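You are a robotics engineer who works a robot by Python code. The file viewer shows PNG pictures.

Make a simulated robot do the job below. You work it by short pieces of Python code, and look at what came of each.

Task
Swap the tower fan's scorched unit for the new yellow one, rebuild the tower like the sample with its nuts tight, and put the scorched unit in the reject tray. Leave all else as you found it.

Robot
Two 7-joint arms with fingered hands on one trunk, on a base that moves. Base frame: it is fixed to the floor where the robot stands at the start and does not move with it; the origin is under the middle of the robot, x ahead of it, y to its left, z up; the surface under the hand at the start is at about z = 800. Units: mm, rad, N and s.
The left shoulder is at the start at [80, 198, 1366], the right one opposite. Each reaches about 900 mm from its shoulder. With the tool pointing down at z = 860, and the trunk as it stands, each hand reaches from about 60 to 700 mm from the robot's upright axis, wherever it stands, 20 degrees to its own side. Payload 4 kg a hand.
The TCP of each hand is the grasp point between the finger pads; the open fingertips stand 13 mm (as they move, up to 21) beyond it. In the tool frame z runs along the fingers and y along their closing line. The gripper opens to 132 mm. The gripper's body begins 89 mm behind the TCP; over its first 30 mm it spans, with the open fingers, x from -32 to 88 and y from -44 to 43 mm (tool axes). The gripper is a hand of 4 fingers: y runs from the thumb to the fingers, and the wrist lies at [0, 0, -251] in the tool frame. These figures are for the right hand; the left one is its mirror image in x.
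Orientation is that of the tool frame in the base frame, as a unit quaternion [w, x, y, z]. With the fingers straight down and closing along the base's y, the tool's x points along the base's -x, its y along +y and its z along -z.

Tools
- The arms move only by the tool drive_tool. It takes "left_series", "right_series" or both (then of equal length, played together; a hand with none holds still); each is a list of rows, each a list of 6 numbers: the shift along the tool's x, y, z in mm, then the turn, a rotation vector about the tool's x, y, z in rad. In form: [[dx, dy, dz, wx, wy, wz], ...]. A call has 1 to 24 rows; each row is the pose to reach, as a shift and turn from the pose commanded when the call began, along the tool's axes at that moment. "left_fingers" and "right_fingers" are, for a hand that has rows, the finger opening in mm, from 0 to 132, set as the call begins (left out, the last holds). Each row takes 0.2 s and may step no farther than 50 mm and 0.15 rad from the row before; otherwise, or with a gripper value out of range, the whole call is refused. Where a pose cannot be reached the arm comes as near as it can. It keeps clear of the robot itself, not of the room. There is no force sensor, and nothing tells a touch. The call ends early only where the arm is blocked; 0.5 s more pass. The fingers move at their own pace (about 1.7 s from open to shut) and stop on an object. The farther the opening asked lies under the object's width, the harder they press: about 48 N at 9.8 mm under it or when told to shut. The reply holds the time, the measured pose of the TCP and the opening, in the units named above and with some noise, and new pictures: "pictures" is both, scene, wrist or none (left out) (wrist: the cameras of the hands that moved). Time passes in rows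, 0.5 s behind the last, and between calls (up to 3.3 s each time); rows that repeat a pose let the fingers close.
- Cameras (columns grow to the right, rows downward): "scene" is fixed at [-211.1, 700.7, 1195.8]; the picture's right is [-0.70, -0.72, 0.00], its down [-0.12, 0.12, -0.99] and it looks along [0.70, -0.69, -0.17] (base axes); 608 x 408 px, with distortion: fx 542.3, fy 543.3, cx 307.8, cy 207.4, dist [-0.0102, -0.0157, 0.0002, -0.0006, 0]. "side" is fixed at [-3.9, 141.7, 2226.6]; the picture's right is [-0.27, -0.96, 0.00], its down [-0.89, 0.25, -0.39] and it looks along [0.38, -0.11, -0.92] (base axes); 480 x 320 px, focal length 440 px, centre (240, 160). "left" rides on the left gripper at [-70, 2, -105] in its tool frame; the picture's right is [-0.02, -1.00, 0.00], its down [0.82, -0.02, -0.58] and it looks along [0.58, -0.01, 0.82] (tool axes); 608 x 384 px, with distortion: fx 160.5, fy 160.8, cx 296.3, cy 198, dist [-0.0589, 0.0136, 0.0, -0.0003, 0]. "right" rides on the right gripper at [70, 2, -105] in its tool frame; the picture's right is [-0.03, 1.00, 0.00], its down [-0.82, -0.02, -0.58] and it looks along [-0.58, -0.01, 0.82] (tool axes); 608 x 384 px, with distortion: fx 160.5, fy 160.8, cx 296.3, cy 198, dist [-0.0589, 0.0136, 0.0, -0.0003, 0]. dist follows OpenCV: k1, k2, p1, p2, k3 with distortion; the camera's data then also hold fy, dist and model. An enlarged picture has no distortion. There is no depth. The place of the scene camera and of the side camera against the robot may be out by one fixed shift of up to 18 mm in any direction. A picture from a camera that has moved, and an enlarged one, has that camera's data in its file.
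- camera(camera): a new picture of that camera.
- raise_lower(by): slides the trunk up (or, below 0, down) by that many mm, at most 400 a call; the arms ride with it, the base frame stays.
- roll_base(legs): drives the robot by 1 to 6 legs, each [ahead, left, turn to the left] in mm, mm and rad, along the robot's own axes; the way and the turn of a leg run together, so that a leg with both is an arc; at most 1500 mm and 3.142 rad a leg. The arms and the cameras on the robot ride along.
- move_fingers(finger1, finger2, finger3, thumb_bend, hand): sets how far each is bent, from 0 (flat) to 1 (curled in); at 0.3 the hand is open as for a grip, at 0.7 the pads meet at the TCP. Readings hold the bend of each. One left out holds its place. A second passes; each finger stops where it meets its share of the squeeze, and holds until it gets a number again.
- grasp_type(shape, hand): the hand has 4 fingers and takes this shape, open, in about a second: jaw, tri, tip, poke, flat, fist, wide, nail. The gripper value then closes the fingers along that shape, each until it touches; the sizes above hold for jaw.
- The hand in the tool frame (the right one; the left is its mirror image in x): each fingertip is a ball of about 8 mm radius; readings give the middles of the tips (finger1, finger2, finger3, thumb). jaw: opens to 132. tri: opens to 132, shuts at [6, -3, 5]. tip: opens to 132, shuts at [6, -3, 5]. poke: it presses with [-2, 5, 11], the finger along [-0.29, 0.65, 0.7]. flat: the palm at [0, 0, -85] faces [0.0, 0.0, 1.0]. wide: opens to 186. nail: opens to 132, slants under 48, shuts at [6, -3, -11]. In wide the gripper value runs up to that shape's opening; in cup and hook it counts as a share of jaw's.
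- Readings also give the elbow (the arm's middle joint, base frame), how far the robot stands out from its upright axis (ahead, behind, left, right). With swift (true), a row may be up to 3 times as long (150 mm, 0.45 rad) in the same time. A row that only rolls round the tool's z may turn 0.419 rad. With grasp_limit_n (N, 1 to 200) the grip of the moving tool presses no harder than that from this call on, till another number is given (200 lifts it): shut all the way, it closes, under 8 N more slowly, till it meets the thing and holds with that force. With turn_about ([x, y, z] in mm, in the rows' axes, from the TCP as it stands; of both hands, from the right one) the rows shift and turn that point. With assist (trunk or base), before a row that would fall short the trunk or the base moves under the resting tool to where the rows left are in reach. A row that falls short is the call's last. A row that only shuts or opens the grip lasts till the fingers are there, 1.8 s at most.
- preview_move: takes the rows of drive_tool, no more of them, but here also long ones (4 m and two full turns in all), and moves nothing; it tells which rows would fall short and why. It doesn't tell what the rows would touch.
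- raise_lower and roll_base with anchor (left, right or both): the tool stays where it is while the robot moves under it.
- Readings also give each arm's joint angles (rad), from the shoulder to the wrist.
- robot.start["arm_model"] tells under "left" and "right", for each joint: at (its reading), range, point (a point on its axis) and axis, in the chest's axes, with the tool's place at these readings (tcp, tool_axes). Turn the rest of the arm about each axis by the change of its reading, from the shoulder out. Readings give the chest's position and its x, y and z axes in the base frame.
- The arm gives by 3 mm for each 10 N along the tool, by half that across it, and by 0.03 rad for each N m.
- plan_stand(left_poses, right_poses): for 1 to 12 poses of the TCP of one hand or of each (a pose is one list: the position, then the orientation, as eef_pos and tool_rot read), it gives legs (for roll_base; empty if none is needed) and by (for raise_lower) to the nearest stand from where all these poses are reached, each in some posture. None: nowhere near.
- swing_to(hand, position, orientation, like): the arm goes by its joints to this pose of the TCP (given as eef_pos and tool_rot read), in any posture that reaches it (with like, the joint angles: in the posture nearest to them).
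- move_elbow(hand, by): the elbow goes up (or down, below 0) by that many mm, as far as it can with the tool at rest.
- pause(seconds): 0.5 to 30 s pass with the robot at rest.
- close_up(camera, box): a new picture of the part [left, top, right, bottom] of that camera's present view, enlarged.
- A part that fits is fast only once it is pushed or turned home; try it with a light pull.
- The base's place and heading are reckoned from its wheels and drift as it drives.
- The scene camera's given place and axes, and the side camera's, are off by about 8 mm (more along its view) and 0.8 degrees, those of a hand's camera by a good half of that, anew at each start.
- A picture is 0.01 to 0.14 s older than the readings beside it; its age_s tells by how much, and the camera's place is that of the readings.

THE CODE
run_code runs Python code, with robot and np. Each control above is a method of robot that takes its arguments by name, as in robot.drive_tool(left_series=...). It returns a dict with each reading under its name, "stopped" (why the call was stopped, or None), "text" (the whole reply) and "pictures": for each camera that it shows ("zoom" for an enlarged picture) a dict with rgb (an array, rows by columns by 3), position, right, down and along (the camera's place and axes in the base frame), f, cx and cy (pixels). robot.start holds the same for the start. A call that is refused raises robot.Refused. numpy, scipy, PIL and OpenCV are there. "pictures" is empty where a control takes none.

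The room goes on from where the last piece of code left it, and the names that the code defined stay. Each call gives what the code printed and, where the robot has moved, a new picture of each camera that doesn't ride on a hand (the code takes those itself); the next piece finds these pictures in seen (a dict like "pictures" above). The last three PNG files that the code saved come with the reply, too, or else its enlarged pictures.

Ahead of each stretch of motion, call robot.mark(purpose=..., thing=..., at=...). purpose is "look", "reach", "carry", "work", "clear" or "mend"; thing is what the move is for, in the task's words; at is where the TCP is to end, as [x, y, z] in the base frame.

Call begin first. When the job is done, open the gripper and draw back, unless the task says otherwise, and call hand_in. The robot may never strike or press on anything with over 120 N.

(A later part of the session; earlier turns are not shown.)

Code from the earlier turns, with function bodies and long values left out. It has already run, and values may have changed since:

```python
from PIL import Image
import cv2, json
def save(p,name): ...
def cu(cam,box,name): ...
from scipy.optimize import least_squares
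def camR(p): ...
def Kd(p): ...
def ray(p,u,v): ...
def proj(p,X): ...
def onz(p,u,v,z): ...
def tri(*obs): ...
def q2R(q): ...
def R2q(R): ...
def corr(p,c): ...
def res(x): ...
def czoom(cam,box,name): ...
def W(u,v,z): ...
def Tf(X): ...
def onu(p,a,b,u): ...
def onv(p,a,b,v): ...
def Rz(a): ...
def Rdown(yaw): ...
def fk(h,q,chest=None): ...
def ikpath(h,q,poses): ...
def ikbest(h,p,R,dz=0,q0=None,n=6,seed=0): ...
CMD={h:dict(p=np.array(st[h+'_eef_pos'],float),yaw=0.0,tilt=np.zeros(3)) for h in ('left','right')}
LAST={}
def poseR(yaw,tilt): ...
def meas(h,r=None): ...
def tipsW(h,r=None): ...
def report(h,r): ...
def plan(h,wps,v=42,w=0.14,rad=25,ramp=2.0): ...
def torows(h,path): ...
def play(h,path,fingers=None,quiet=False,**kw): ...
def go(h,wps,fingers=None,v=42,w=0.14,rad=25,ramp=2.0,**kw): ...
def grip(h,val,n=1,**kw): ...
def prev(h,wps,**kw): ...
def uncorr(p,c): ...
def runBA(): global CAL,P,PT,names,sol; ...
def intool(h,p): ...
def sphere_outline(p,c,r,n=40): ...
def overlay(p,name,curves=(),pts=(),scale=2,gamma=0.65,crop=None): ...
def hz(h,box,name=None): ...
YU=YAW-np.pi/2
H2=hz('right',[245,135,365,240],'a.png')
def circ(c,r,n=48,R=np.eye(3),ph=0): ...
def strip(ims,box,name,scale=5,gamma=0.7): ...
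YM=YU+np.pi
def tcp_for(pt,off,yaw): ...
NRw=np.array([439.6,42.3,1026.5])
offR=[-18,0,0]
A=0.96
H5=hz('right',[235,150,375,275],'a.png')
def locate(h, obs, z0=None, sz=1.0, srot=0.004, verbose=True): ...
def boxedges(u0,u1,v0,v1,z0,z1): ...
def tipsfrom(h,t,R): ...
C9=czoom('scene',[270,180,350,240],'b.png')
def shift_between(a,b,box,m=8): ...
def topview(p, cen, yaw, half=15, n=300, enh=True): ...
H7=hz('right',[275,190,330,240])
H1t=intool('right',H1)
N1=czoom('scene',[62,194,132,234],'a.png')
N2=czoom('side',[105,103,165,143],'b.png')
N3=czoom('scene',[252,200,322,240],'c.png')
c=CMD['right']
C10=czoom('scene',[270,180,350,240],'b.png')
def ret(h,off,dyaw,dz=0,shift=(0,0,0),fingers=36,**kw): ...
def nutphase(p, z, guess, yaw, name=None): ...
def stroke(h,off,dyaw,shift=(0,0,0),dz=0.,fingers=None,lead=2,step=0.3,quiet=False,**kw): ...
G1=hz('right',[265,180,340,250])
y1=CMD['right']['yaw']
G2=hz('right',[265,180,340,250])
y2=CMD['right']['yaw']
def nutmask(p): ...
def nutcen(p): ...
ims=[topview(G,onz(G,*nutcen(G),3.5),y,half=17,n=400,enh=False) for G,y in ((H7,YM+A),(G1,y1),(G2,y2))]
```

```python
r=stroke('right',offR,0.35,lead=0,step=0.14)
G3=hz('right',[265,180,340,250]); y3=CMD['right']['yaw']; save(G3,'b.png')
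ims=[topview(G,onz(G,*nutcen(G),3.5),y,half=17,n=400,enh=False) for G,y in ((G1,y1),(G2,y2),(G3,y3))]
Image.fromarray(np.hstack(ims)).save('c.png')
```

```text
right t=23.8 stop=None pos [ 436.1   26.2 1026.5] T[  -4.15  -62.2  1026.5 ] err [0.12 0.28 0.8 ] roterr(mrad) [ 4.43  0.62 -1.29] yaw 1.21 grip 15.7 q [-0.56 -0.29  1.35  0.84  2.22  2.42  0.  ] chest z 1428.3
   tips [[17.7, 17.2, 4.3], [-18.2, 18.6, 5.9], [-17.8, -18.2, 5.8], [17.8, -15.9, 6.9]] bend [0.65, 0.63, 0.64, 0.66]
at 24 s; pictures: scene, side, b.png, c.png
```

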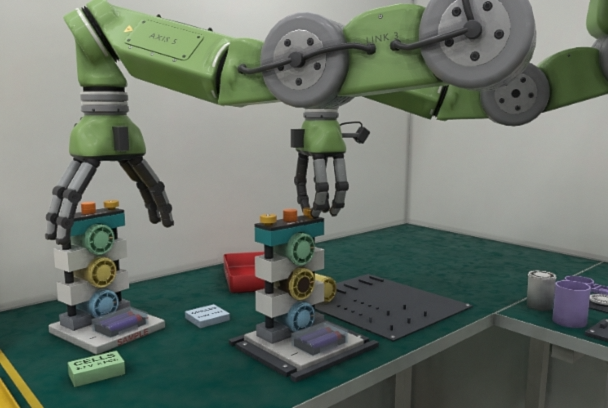

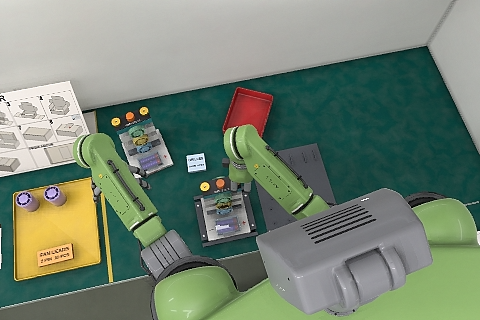

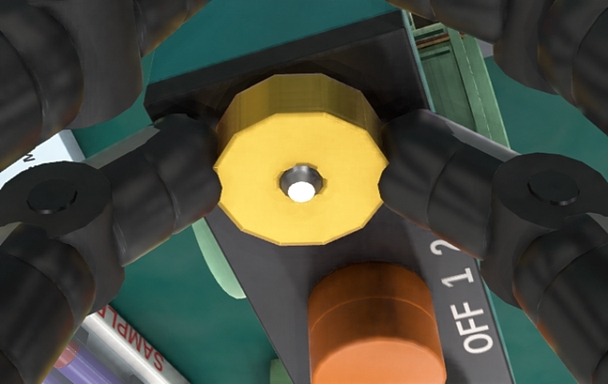

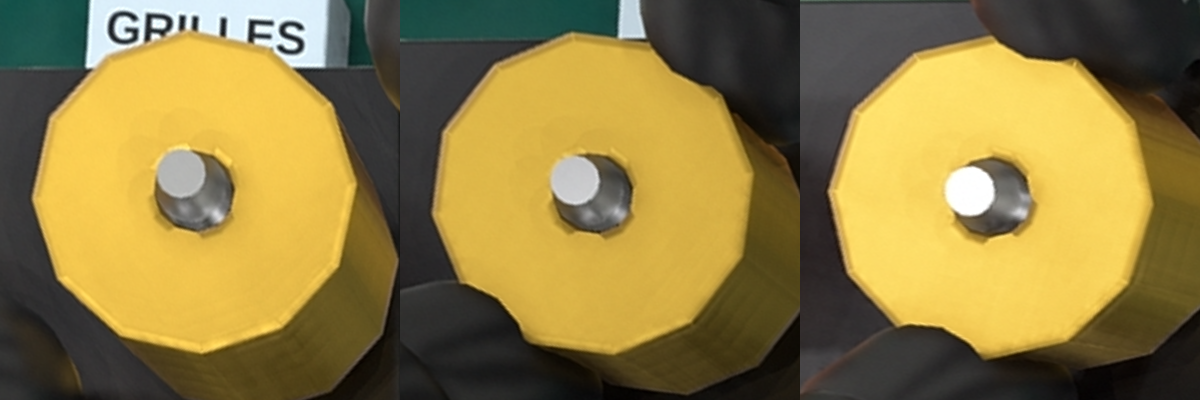

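```python
r=stroke('right',offR,YM+A-CMD['right']['yaw'],dz=2.0,lead=0,step=0.3)
G4=hz('right',[265,180,340,250],'b.png')
C11=czoom('scene',[270,180,350,240],'c.png')
def sh_all(a,b_):
    for n,b in [('Lrod',(2,226,32,250)),('knob',(112,192,150,230)),('capcorner',(390,252,412,296)),('nut low',(280,232,345,250)),('rod',(298,182,324,194)),('joint',(425,130,480,185))]: print(n,shift_between(a,b_,b,m=14),end='; ')
sh_all(C10,C11)
strip([C10,C11],(255,165,375,270),'a.png',scale=5)
```

```text
right t=25.4 stop=None pos [ 454.1   31.3 1027.1] T[  13.55  -56.13 1027.1 ] err [-2.45 -0.33 -0.6 ] roterr(mrad) [-3.78  1.31 -1.37] yaw 2.48 grip 15.0 q [-0.55 -0.24  1.47  0.56  2.33  2.25 -1.16] chest z 1432.3
   tips [[17.7, 17.2, 4.3], [-18.5, 17.5, 5.7], [-17.7, -18.6, 5.4], [17.8, -15.9, 6.9]] bend [0.65, 0.64, 0.63, 0.66]
Lrod (array([0.17, 0.  ]), 1.0); knob (array([-0.5, -0.5]), 1.0); capcorner (array([-0.67, -1.17]), 1.0); nut low (array([-0.17, -1.  ]), 0.99); rod (array([-0.17, -0.17]), 0.99); joint (array([-2. ,  0.5]), 1.0);
at 25 s; pictures: scene, side, b.png, c.png, a.png
```

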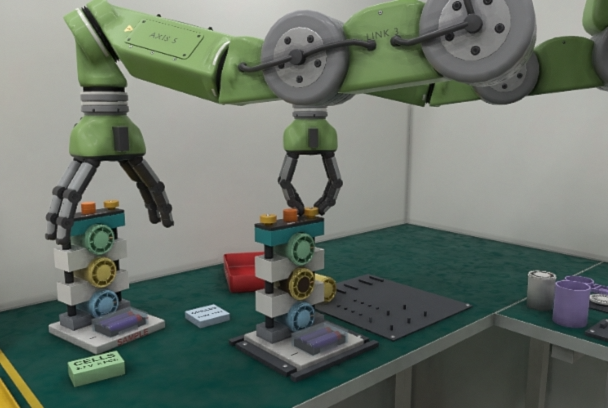

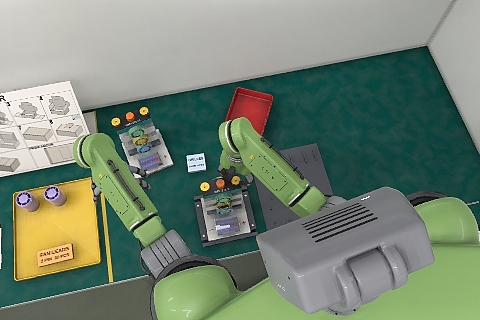

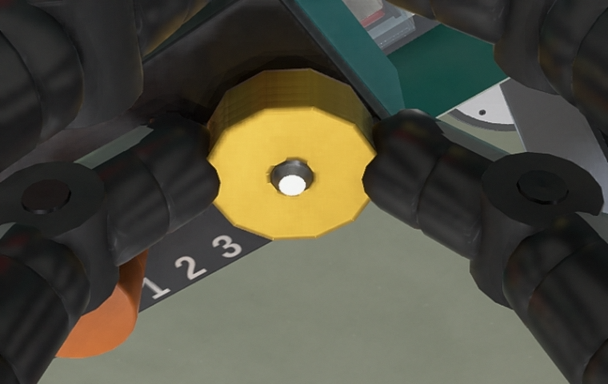

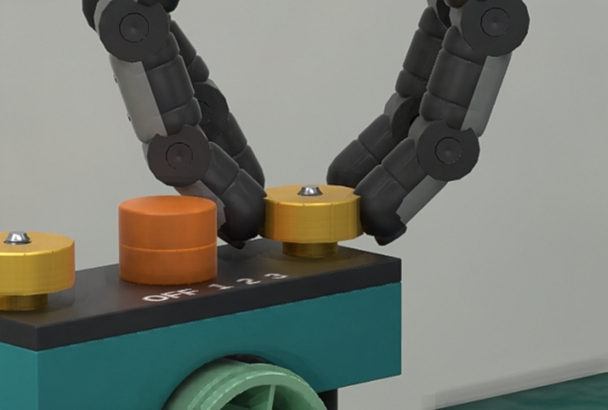

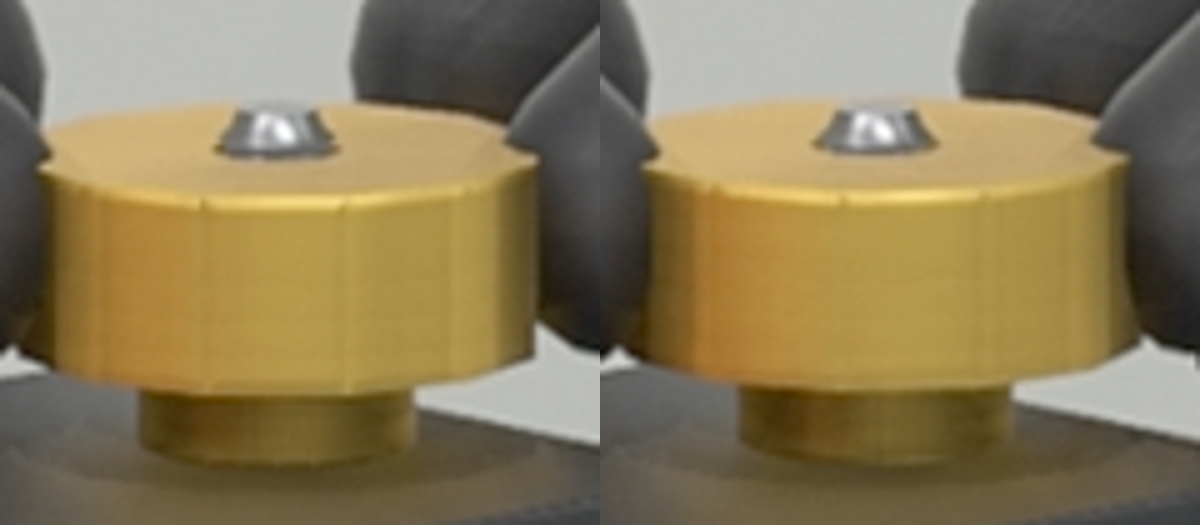

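```python
r=stroke('right',offR,-2*A,dz=-2.0,fingers=36,lead=2,quiet=True)
r=stroke('right',offR,2*A,dz=2.3,fingers=16,lead=3)
G5=hz('right',[265,180,340,250],'b.png')
C12=czoom('scene',[270,180,350,240],'c.png')
sh_all(C11,C12)
strip([C11,C12],(255,165,375,270),'a.png',scale=5)
```

```text
right t=31.6 stop=None pos [ 455.8   31.3 1027.7] T[  15.25  -56.04 1027.7 ] err [-0.75 -0.33 -0.3 ] roterr(mrad) [1.31 3.78 0.52] yaw 2.48 grip 16.1 q [-0.55 -0.23  1.47  0.56  2.34  2.25 -1.17] chest z 1433.2
   tips [[17.9, 16.4, 5.7], [-17.4, 18.3, 6.0], [-17.6, -17.5, 5.5], [18.4, -16.2, 5.3]] bend [0.65, 0.64, 0.64, 0.65]
Lrod (array([0., 0.]), 1.0); knob (array([-0.17, -0.33]), 1.0); capcorner (array([ 0., -1.]), 1.0); nut low (array([ 0., -1.]), 0.99); rod (array([ 0.  , -0.17]), 0.98); joint (array([ 0.5 , -3.83]), 1.0);
at 32 s; pictures: scene, side, b.png, c.png, a.png
```

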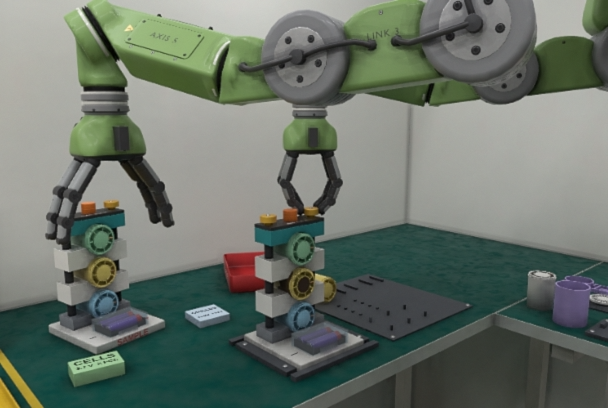

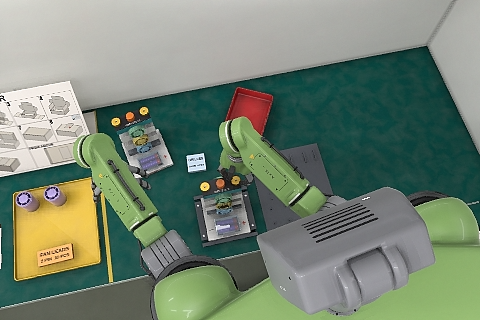

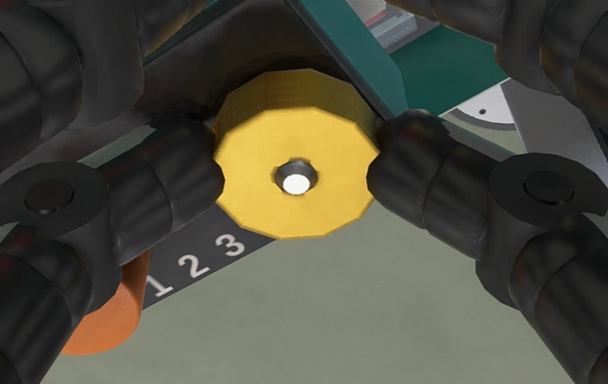

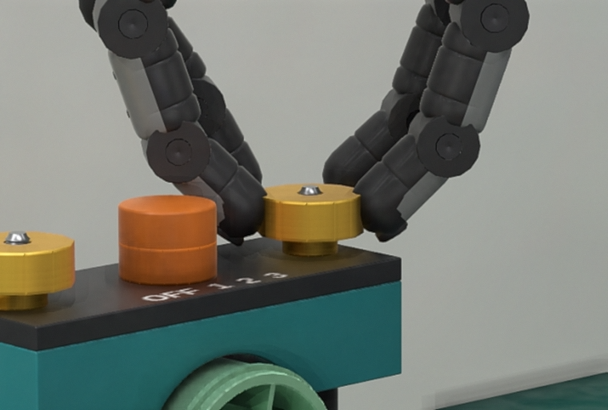

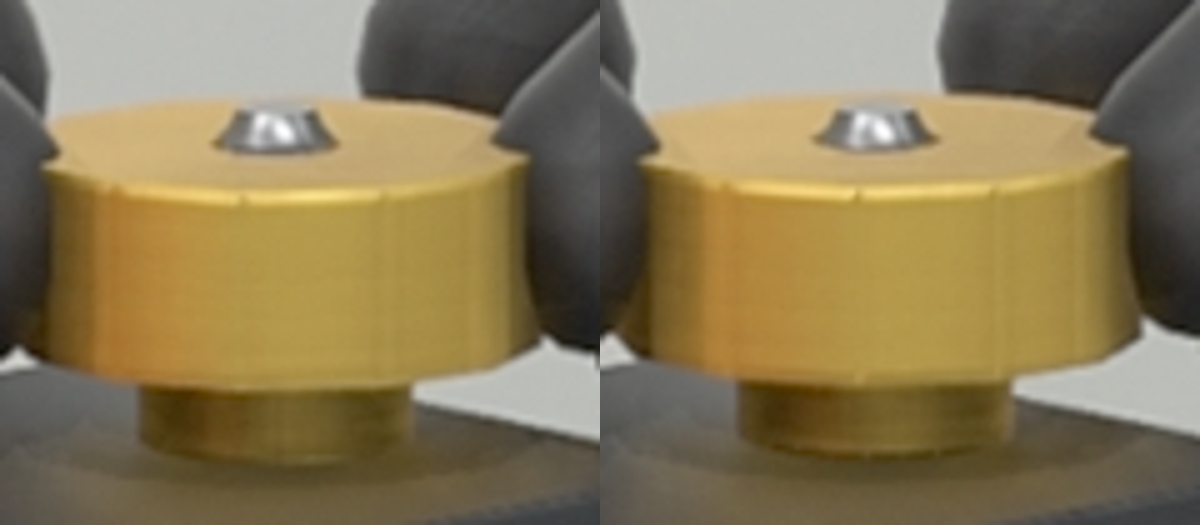

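```python
LOG=[]; Cprev=C12
def cyc(off,nutbox,rodref,capbox,sign=1,pull=2.0,rise=0.27,zb=[270,180,350,240]):
    global Cprev
    stroke('right',off,-sign*2*A,dz=-pull,fingers=36,lead=2,quiet=True)
    r=stroke('right',off,sign*2*A,dz=pull+rise,fingers=16,lead=3,quiet=True)
    C=czoom('scene',zb,'c.png')
    dn,q=shift_between(Cprev,C,nutbox,m=14); dc,_=shift_between(Cprev,C,capbox,m=14); dl,_=shift_between(Cprev,C,rodref,m=14)
    Cprev=C; LOG.append((dn,dc,dl)); print(r['clock'],'nut',dn,q,'cap',dc,'ref',dl,'tips',r['right_fingertips'],'z',CMD['right']['p'][2].round(1)); return dn
for i in range(5):
    dn=cyc(offR,(280,230,345,249),(2,226,32,250),(390,252,412,296))
    if dn[1]<-2.5: break
G5=hz('right',[265,180,340,250],'b.png')
strip([C12,Cprev],(255,165,375,270),'a.png',scale=5)
```

```text
38.0 nut [ 0. -1.] 0.99 cap [ 0. -1.] ref [0. 0.] tips [[18.2, 3.6, -1.1], [-18.2, 18.1, 4.9], [-18.5, -18.6, 4.1], [17.3, -7.9, 0.2]] z 1028.3
44.6 nut [-0.17 -1.  ] 0.98 cap [-0.67 -0.83] ref [0. 0.] tips [[18.3, 16.1, 5.3], [-17.9, 19.2, 5.8], [-18.7, -18.7, 6.3], [18.0, -15.8, 4.4]] z 1028.5
50.8 nut [-0.33 -0.83] 0.98 cap [-0.17  0.  ] ref [-0.17  0.  ] tips [[18.2, 14.7, 5.1], [-18.2, 18.5, 6.1], [-17.3, -17.7, 5.7], [17.3, -15.4, 6.3]] z 1028.8
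57.0 nut [-0.17 -0.67] 0.99 cap [0. 0.] ref [0. 0.] tips [[17.3, 16.5, 4.7], [-18.0, 18.4, 5.6], [-17.8, -18.6, 5.9], [17.7, -14.2, 5.3]] z 1029.1
63.4 nut [-0.17 -0.5 ] 0.99 cap [-0.17  0.  ] ref [0. 0.] tips [[17.6, 15.1, 5.0], [-18.4, 17.4, 6.3], [-18.1, -18.7, 5.7], [17.6, -15.6, 3.8]] z 1029.4
at 63 s; pictures: scene, side, c.png, b.png, a.png
```

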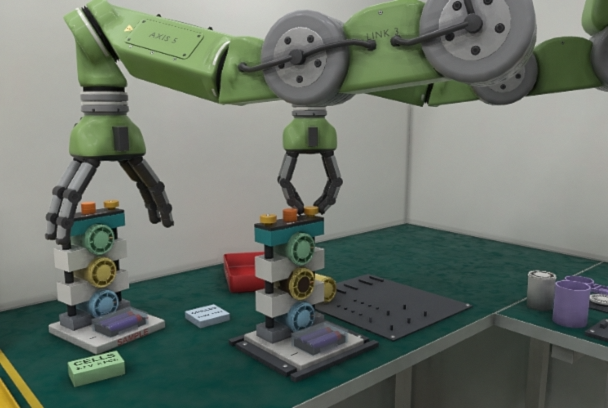

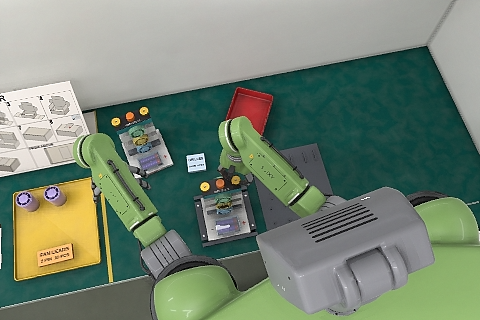

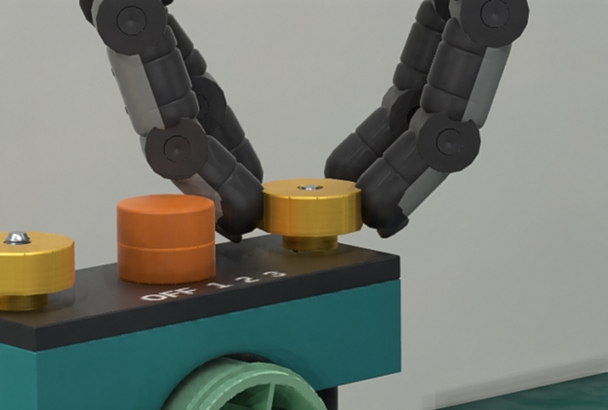

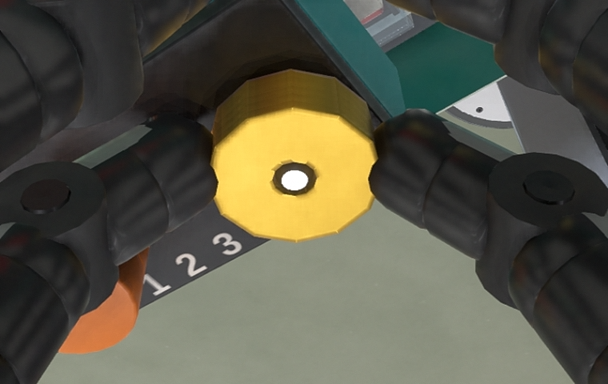

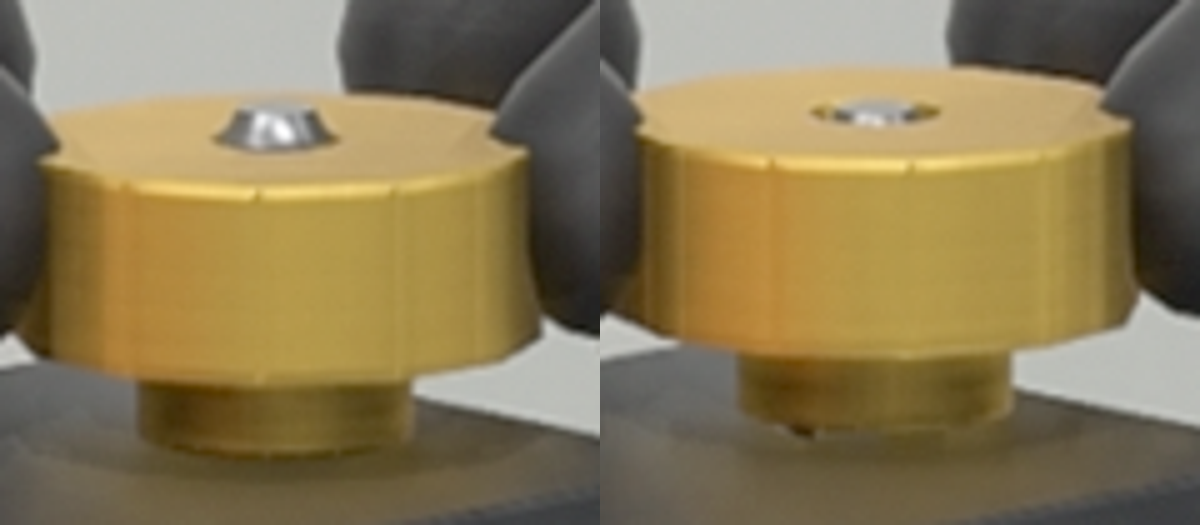

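```python
def nuttop(C,x0,x1,y0=100,y1=300):
    a=C['rgb'][y0:y1,x0:x1].astype(float); yel=(a[...,0]-a[...,2]); out=[]
    for j in range(yel.shape[1]):
        col=yel[:,j]; i=np.argmax(col>55)
        out.append(y0+i-1+(55-col[i-1])/(col[i]-col[i-1]))
    return float(np.median(out))
print([round(nuttop(C,284,296),2) for C in (C9,C10,C11,C12,Cprev)])
def cyc(off,cols,sign=1,pull=2.0,rise=0.29,zb=[270,180,350,240]):
    global Cprev
    stroke('right',off,-sign*2*A,dz=-pull,fingers=36,lead=2,quiet=True)
    r=stroke('right',off,sign*2*A,dz=pull+rise,fingers=16,lead=3,quiet=True)
    C=czoom('scene',zb,'c.png'); d=(nuttop(Cprev,*cols)-nuttop(C,*cols))/3.85; Cprev=C
    print(r['clock'],'rise %.2f'%d,'top px %.1f'%nuttop(C,*cols),'tips',r['right_fingertips'],'z',CMD['right']['p'][2].round(1)); return d
Cs=Cprev
for i in range(5):
    d=cyc(offR,(284,296))
    if d>0.65 or d<0.1: break
G5=hz('right',[265,180,340,250],'b.png')
strip([Cs,Cprev],(255,165,375,270),'a.png',scale=5)
```

```text
[186.15, 186.05, 184.73, 183.92, 178.76]
69.5 rise 0.27 top px 177.7 tips [[18.0, 15.8, 4.8], [-18.1, 17.9, 6.0], [-17.6, -19.4, 5.8], [17.8, -16.7, 5.2]] z 1029.6
75.6 rise 0.24 top px 176.8 tips [[18.2, 15.1, 5.2], [-18.2, 18.2, 5.4], [-17.3, -18.6, 6.3], [18.3, -16.5, 5.7]] z 1029.9
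81.9 rise 0.28 top px 175.7 tips [[18.6, 15.9, 5.1], [-17.2, 17.8, 6.6], [-17.6, -17.5, 5.9], [17.9, -15.7, 5.2]] z 1030.2
88.3 rise 0.28 top px 174.7 tips [[17.8, 2.8, -0.9], [-17.3, 18.1, 5.2], [-18.0, -17.9, 5.1], [17.9, -9.5, 1.5]] z 1030.5
94.7 rise 0.35 top px 173.3 tips [[17.7, 17.0, 5.0], [-18.0, 18.6, 5.7], [-18.4, -18.5, 6.4], [18.5, -16.5, 5.0]] z 1030.8
at 95 s; pictures: scene, side, c.png, b.png, a.png
```

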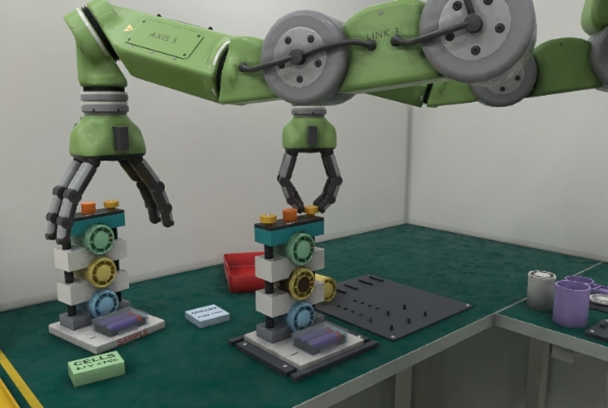

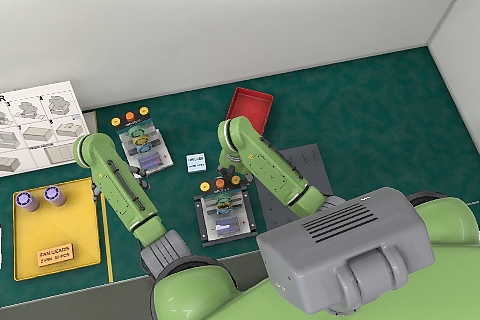

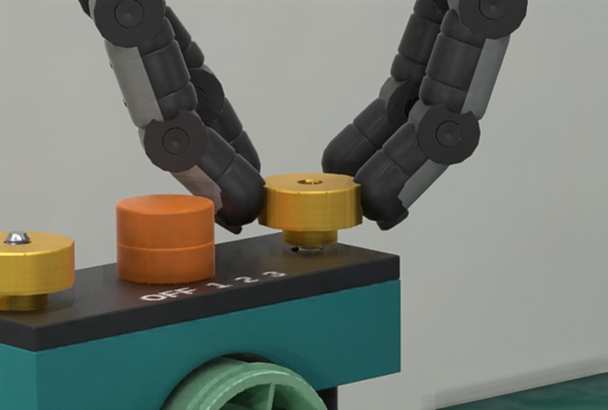

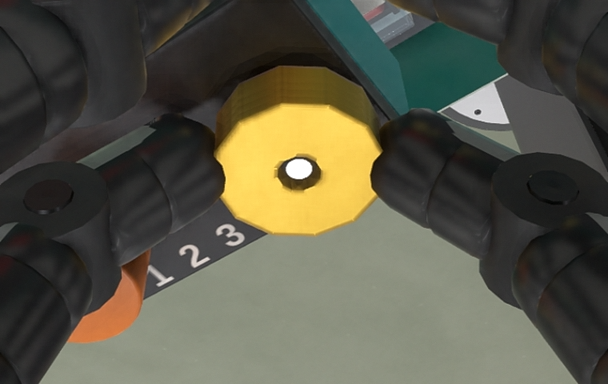

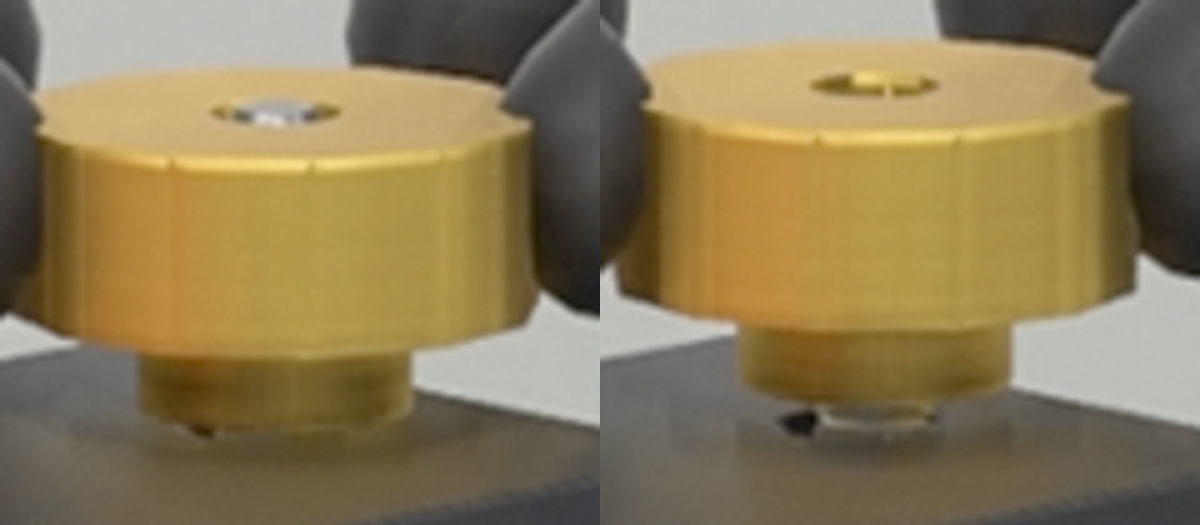

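```python
c=CMD['right']; yD=c['yaw']; NRc=c['p']+Rdown(yD)@np.array(offR,float); print(NRc)
F2=np.array([-18,74.3,5.0]); RDIAL=8.5
th0=yD+np.pi/2   # the side on which finger2 already stands
tip0=np.array([NRc[0]-1.0,NRc[1],1027.5+8+4])+RDIAL*np.array([np.cos(th0),np.sin(th0),0])
tgt=tcp_for(tip0,F2,yD)
robot.mark(purpose='reach',thing='right nut',at=list(tgt))
r=go('right',[(c['p']+[0,0,1],yD),(np.r_[c['p'][:2],1050],yD),(np.r_[tgt[:2],1050],yD),(tgt,yD)],fingers=132,v=12,rad=10,ramp=2.5)
D1=czoom('scene',[280,175,350,230],'a.png')
p=robot.camera(camera='right')['pictures']['right']; print(proj(intool('right',p),F2))
D2=hz('right',[350,140,460,230],'b.png')
D3=czoom('side',[205,160,255,195],'c.png')
```

```text
[ 442.39   42.74 1030.8 ]
right t=97.2 stop=None pos [ 494.5   82.7 1045.1] T[  51.11   -2.62 1045.1 ] err [-1.65 -0.72  0.6 ] roterr(mrad) [-5.02  3.85 -1.37] yaw 2.48 grip 131.8 q [-0.59  0.13  1.23  0.45  2.31  2.28 -1.14] chest z 1427.5
   tips [[18.6, 74.0, 5.1], [-17.6, 73.4, 5.6], [-18.1, -74.0, 5.9], [18.0, -73.8, 5.0]] bend [0.3, 0.3, 0.3, 0.3]
[[388.8  208.27]]
at 97 s; pictures: scene, side, a.png, b.png, c.png
```

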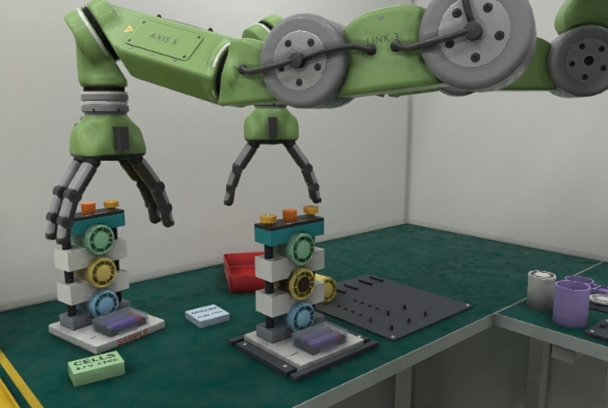

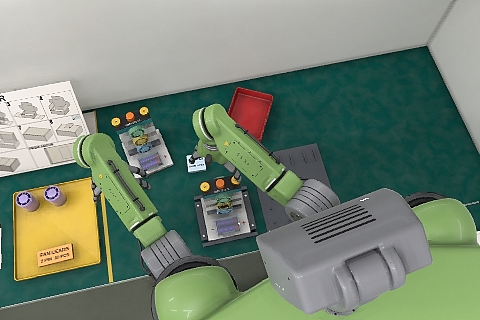

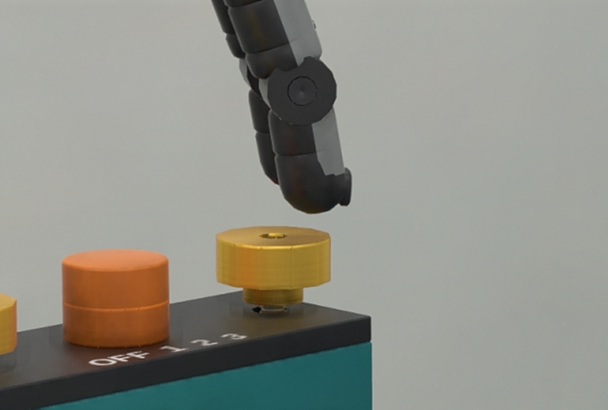

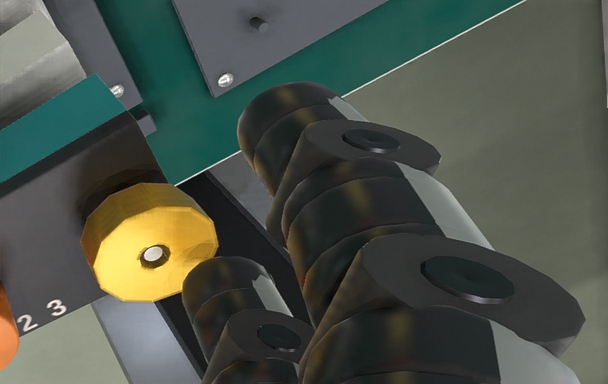

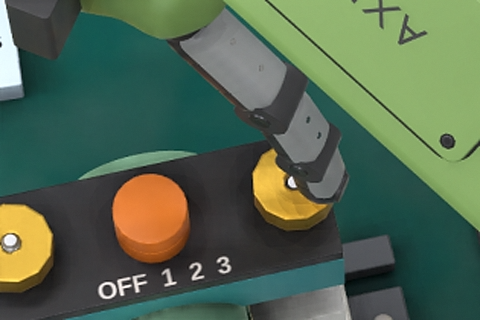

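```python
xn=onz(D2,155,257,18.2); print('nut top centre in tool',xn, 'px/mm',D1['f']/np.linalg.norm(W(0,-46,1027)-D1['position']))
c=CMD['right']; ND=c['p']+Rdown(yD)@xn; print('nut top in cmd frame',ND)
def dial(cen,ztop,turns,th,press=2.2,pitch=0.95,n=10,first=False,tip=F2,rad=RDIAL,quiet=True):
    # circle the tip about cen; turns>0 is anticlockwise seen from above
    y=CMD['right']['yaw']; path=[]
    def pose(a,z): return np.r_[tcp_for(np.r_[cen[0]+rad*np.cos(a),cen[1]+rad*np.sin(a),z+8-press],tip,y),y,0,0,0]
    if first: path+=[pose(th,ztop+press+0.5),pose(th,ztop)]
    m=int(round(abs(turns)*n))
    for k in range(1,m+1):
        t=turns*k/m; path.append(pose(th+2*np.pi*t,ztop+pitch*t))
    play('right',path,quiet=quiet); return th+2*np.pi*turns
ZB=[280,175,350,230]
def nutz(C): # height of the nut's top from its left outline in the scene picture
    a=C['rgb'].astype(float); yel=a[...,0]-a[...,2]; m=((yel>50)&(a[...,1]>0.62*a[...,0])).astype(np.uint8); m[:,:190]=0
    m=cv2.morphologyEx(m,cv2.MORPH_OPEN,np.ones((3,3),np.uint8)); n,lab,stt,_=cv2.connectedComponentsWithStats(m); k=1+np.argmax(stt[1:,4]); x0,y0,w,h,_=stt[k]
    cols=range(x0+6,x0+12); tops=[np.argmax(lab[:,j]==k) for j in cols]; bots=[lab.shape[0]-np.argmax(lab[::-1,j]==k) for j in cols]
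    return x0,w,np.mean(tops),np.mean(bots)
print(nutz(D1))
robot.mark(purpose='work',thing='right nut',at=list(c['p']+[0,0,-5]))
th=dial(ND,ND[2],2,th0,first=True,quiet=False)
D4=czoom('scene',ZB,'a.png'); print(nutz(D4))
D5=hz('right',[350,140,460,230],'b.png')
```

```text
nut top centre in tool [-19.08  65.2   18.2 ] px/mm 4.35841656702198
nut top in cmd frame [ 440.91   43.87 1026.3 ]
(np.int32(216), np.int32(114), np.float64(231.16666666666666), np.float64(284.5))
right t=101.9 stop=None pos [ 494.9   84.4 1039.8] T[  51.42   -0.9  1039.8 ] err [-0.77 -0.15  0.8 ] roterr(mrad) [-5.02  3.85 -1.37] yaw 2.48 grip 131.9 q [-0.6   0.13  1.21  0.47  2.32  2.27 -1.13] chest z 1427.5
   tips [[18.6, 74.0, 5.1], [-17.6, 73.4, 5.6], [-18.1, -74.0, 5.9], [18.0, -73.8, 5.0]] bend [0.3, 0.29, 0.3, 0.3]
(np.int32(216), np.int32(114), np.float64(231.16666666666666), np.float64(284.5))
at 102 s; pictures: scene, side, a.png, b.png
```

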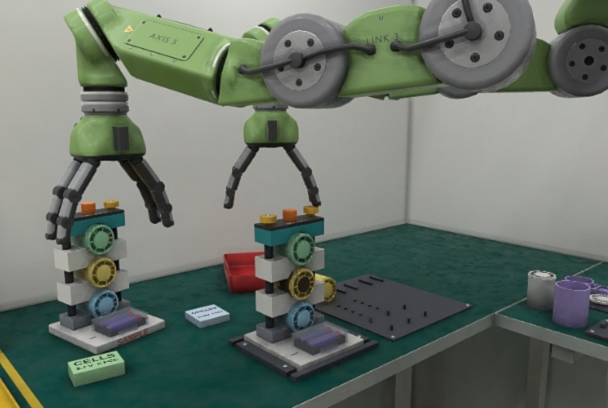

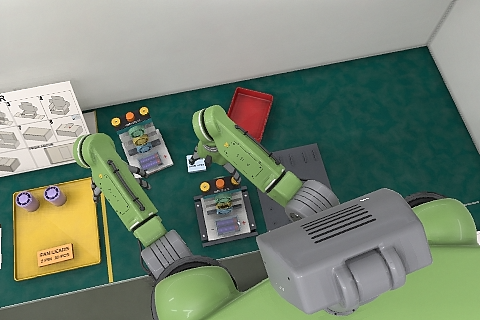

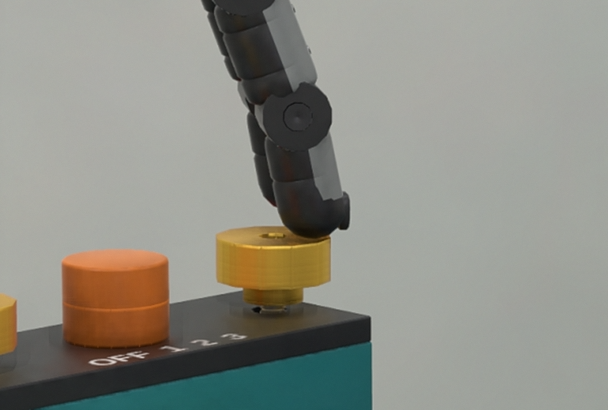

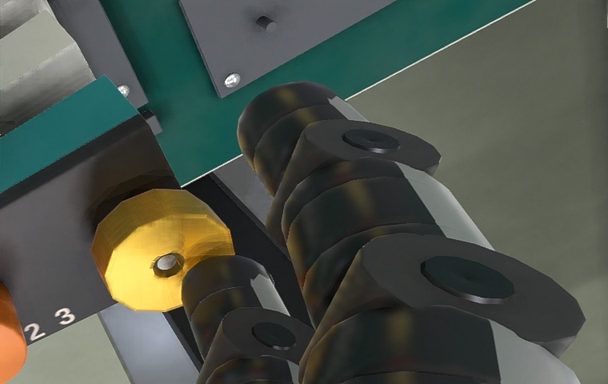

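```python
strip([D1,D4],(205,195,355,320),'a.png',scale=4)
ims=[topview(G,onz(G,*uv,z),yD,half=17,n=400,enh=False) for G,uv,z in ((G5,(298,172),5.0),(D2,(155,257),18.2),(D5,(168,264),12.8))]
Image.fromarray(np.hstack(ims)).save('c.png')
```

```text
at 102 s; pictures: a.png, c.png
```

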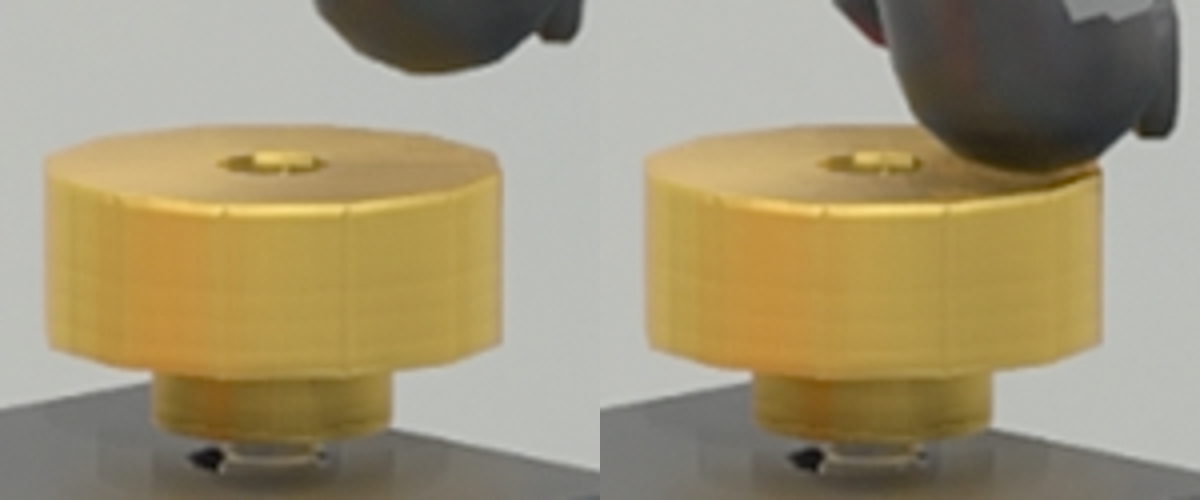

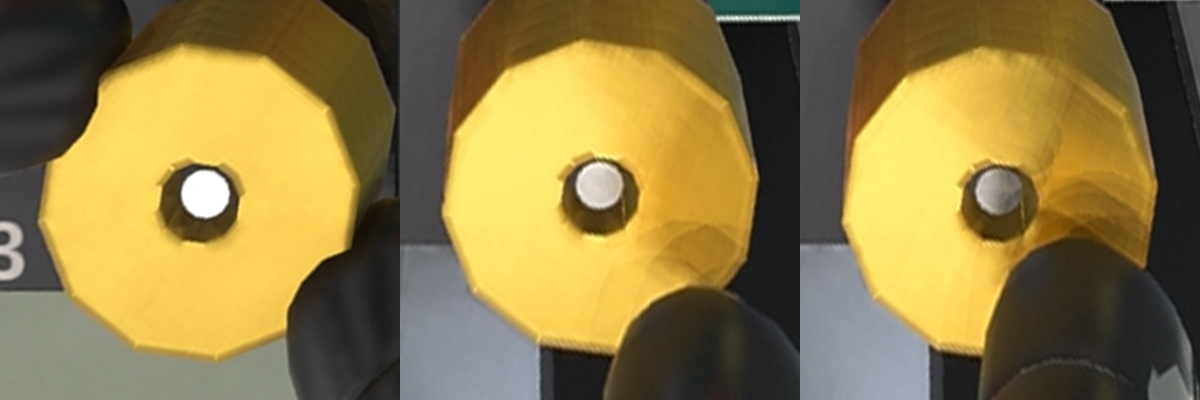

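```python
def tippose(cen,a,zb,rad=RDIAL):
    y=CMD['right']['yaw']; return np.r_[tcp_for(np.r_[cen[0]+rad*np.cos(a),cen[1]+rad*np.sin(a),zb+8],F2,y),y,0,0,0]
RD2=9.5; a0=np.radians(20)
path=[tippose(ND,th0,ND[2]+2,5),tippose(ND,a0,ND[2]+2.5,5),tippose(ND,a0,ND[2]+0.5,RD2),tippose(ND,a0,ND[2]-3,RD2),tippose(ND,a0,ND[2]-5.5,RD2)]+[tippose(ND,a0+np.radians(k),ND[2]-5.5,RD2) for k in (15,35,55,75,95,105)]
robot.mark(purpose='work',thing='right nut',at=list(path[-1][:3]))
r=play('right',path)
D6=czoom('scene',ZB,'a.png'); print(nutz(D6))
D7=hz('right',[350,140,460,230],'b.png')
strip([D4,D6],(205,195,355,320),'c.png',scale=4)
print(shift_between(D4,D6,(55,245,110,300),m=30))
```

```text
right t=104.6 stop=None pos [ 495.1   98.5 1039.8] T[  50.86   13.19 1039.8 ] err [-0.37 -0.52  6.  ] roterr(mrad) [-13.17  10.9    6.85] yaw 2.48 grip 131.9 q [-0.62  0.2   1.15  0.44  2.32  2.26 -1.11] chest z 1427.5
   tips [[18.6, 74.0, 5.1], [-17.2, 72.6, 6.2], [-18.1, -74.0, 5.9], [18.0, -73.8, 5.0]] bend [0.3, 0.31, 0.3, 0.3]
(np.int32(216), np.int32(115), np.float64(235.33333333333334), np.float64(284.5))
(array([0., 0.]), 1.0)
at 105 s; pictures: scene, side, a.png, b.png, c.png
```

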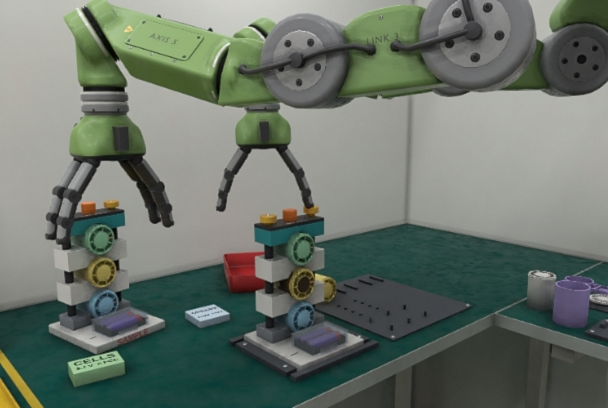

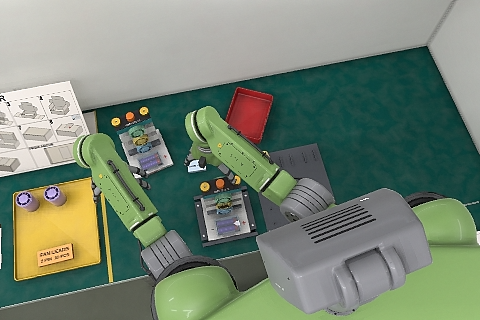

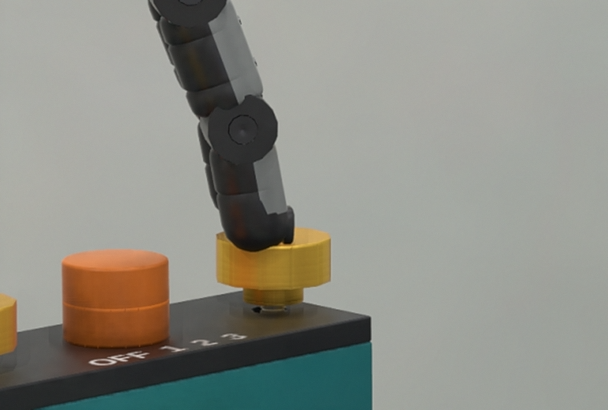

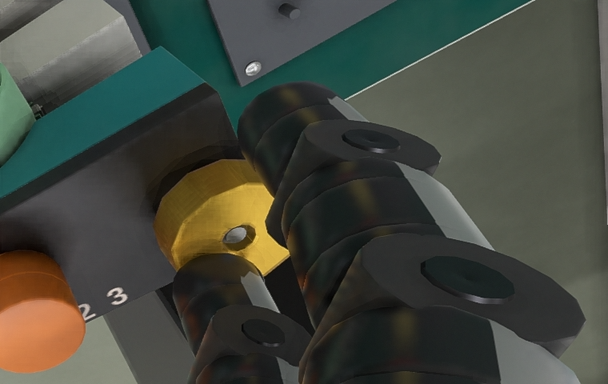

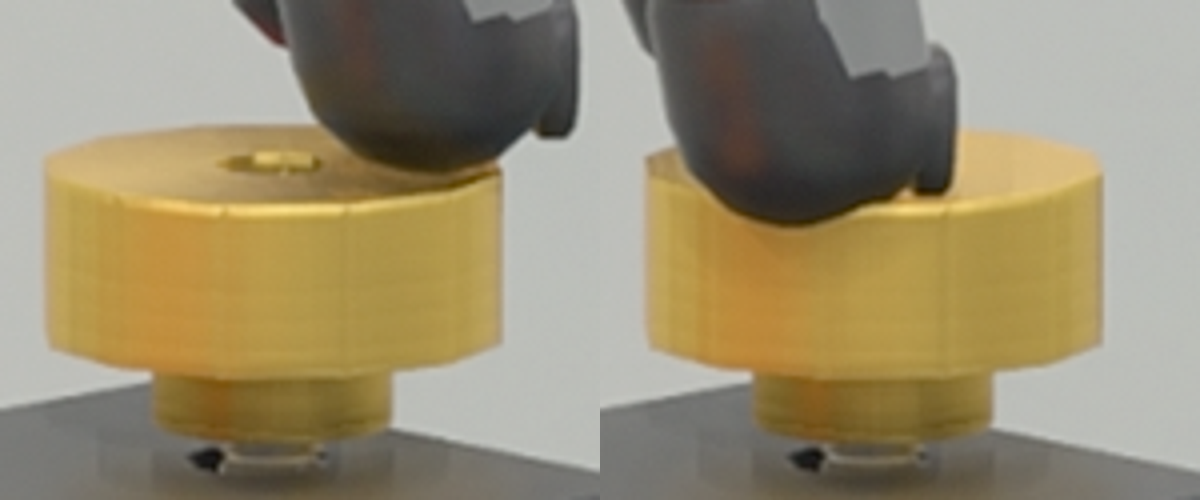

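```python
c=CMD['right']; NC=np.array([440.8,43.0,1029.5]); Y0=YU-0.1
robot.mark(purpose='reach',thing='right nut',at=list(NC))
r=go('right',[(np.r_[c['p'][:2],1056],c['yaw']),(np.r_[NC[:2],1056],Y0+0.4),(NC+[0,0,14],Y0),(NC,Y0)],fingers=18,v=14,w=0.36,rad=8,ramp=1.5,swift=True)
H8=hz('right',[245,135,365,240],'a.png'); C13=czoom('scene',[270,180,350,240],'b.png')
print(r['text'].split('allow')[1][:60] if 'allow' in r['text'] else '')
```

```text
right t=108.4 stop=None pos [ 438.4   42.4 1030. ] T[  -2.73  -45.9  1030.  ] err [-2.4 -0.6  0.5] roterr(mrad) [ 0.    0.   -1.61] yaw -1.72 grip 16.7 q [-0.59 -0.1   1.    1.1   2.03  2.65  2.78] chest z 1432.9
   tips [[17.6, 16.1, 5.2], [-18.2, 17.0, 4.3], [-17.9, -15.7, 4.9], [18.2, -17.4, 5.1]] bend [0.65, 0.65, 0.65, 0.65]
 a turn about the tool's z of: [0.349, -6.109]
trunk travel
at 108 s; pictures: scene, side, a.png, b.png
```

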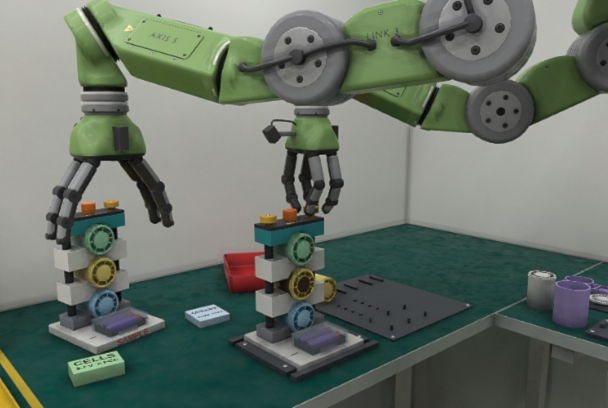

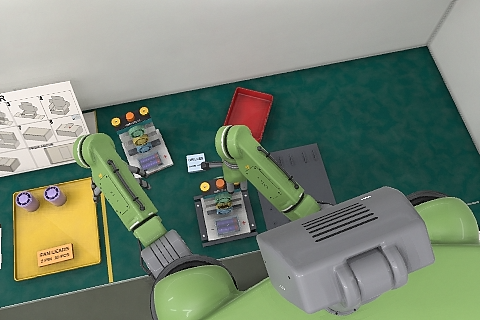

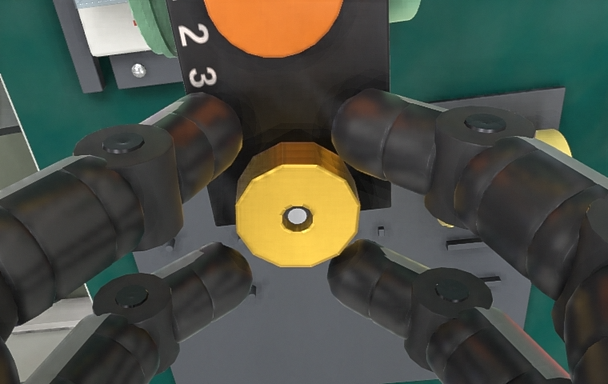

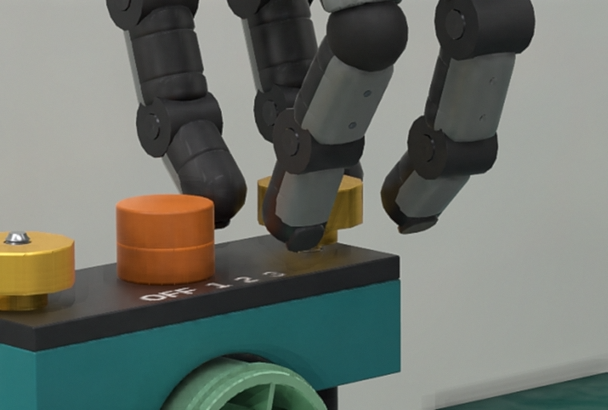

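```python
def fitnut(p,z0=None,sz=0.7,Rv=13.45,verbose=True):
    a=p['rgb'].astype(float); hsv=cv2.cvtColor(p['rgb'],cv2.COLOR_RGB2HSV)
    m=((hsv[...,0]>15)&(hsv[...,0]<32)&(hsv[...,1]>100)&(hsv[...,2]>130)).astype(np.uint8)
    m=cv2.morphologyEx(m,cv2.MORPH_OPEN,np.ones((3,3),np.uint8)); cs,_=cv2.findContours(m,cv2.RETR_EXTERNAL,cv2.CHAIN_APPROX_NONE)
    ctr=np.array([p['rgb'].shape[1]/2,p['rgb'].shape[0]/2])
    cs=[k[:,0].astype(float) for k in cs if cv2.contourArea(k)>1500]; k=min(cs,key=lambda k:np.linalg.norm(k.mean(0)-ctr))
    w=k[:,0].max()-k[:,0].min(); pts=k[k[:,1]>k[:,1].max()-0.47*w]; cen=np.array([(k[:,0].max()+k[:,0].min())/2,k[:,1].max()-0.42*w])
    pts=pts+0.5*(pts-cen)/np.linalg.norm(pts-cen,axis=1)[:,None]
    rays=np.array([ray(p,*x)[1] for x in pts]); o=np.array(p['position']); best=None
    def f(x):
        X=o+rays*((x[2]-o[2])/rays[:,2])[:,None]; d=X[:,:2]-x[:2]; an=(np.arctan2(d[:,1],d[:,0])-x[3])%(np.pi/6)-np.pi/12
        r=(np.linalg.norm(d,axis=1)*np.cos(an)-Rv*np.cos(np.pi/12))/0.15
        return r if z0 is None else np.r_[r,(x[2]-z0)/sz*6]
    g=onz(p,*cen,3 if z0 is None else z0)
    for ph in (0,.17,.35):
        s=least_squares(f,np.r_[g,ph],loss='soft_l1',x_scale=[1,1,1,.1])
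        if best is None or s.cost<best.cost: best=s
    x=best.x
    if verbose: print('nut top in tool',x[:3],'phase',round(np.degrees(x[3])%30,1),'rms',round(0.15*np.sqrt(2*best.cost/len(pts)),2))
    return x
for G in (H1t,H2,H5,G1,G3,G5,H8): fitnut(G)
tw=tipsW('right'); overlay(C13,'b.png',[sphere_outline(C13,t,8) for t in tw],proj(C13,list(tw)),crop=(100,100,520,330),scale=3)
```

```text
nut top in tool [-1.52 -0.98 37.31] phase 29.9 rms 0.06
nut top in tool [3.82 0.82 1.06] phase 4.5 rms 0.07
nut top in tool [-20.21  -1.36   3.06] phase 13.8 rms 0.09
nut top in tool [-17.61   0.27   0.23] phase 2.4 rms 0.07
nut top in tool [-23.03   0.52   5.34] phase 14.8 rms 0.22
nut top in tool [-29.12   0.34  13.69] phase 17.2 rms 0.27
nut top in tool [-0.51  1.54  1.93] phase 16.6 rms 0.06
at 108 s; pictures: b.png
```

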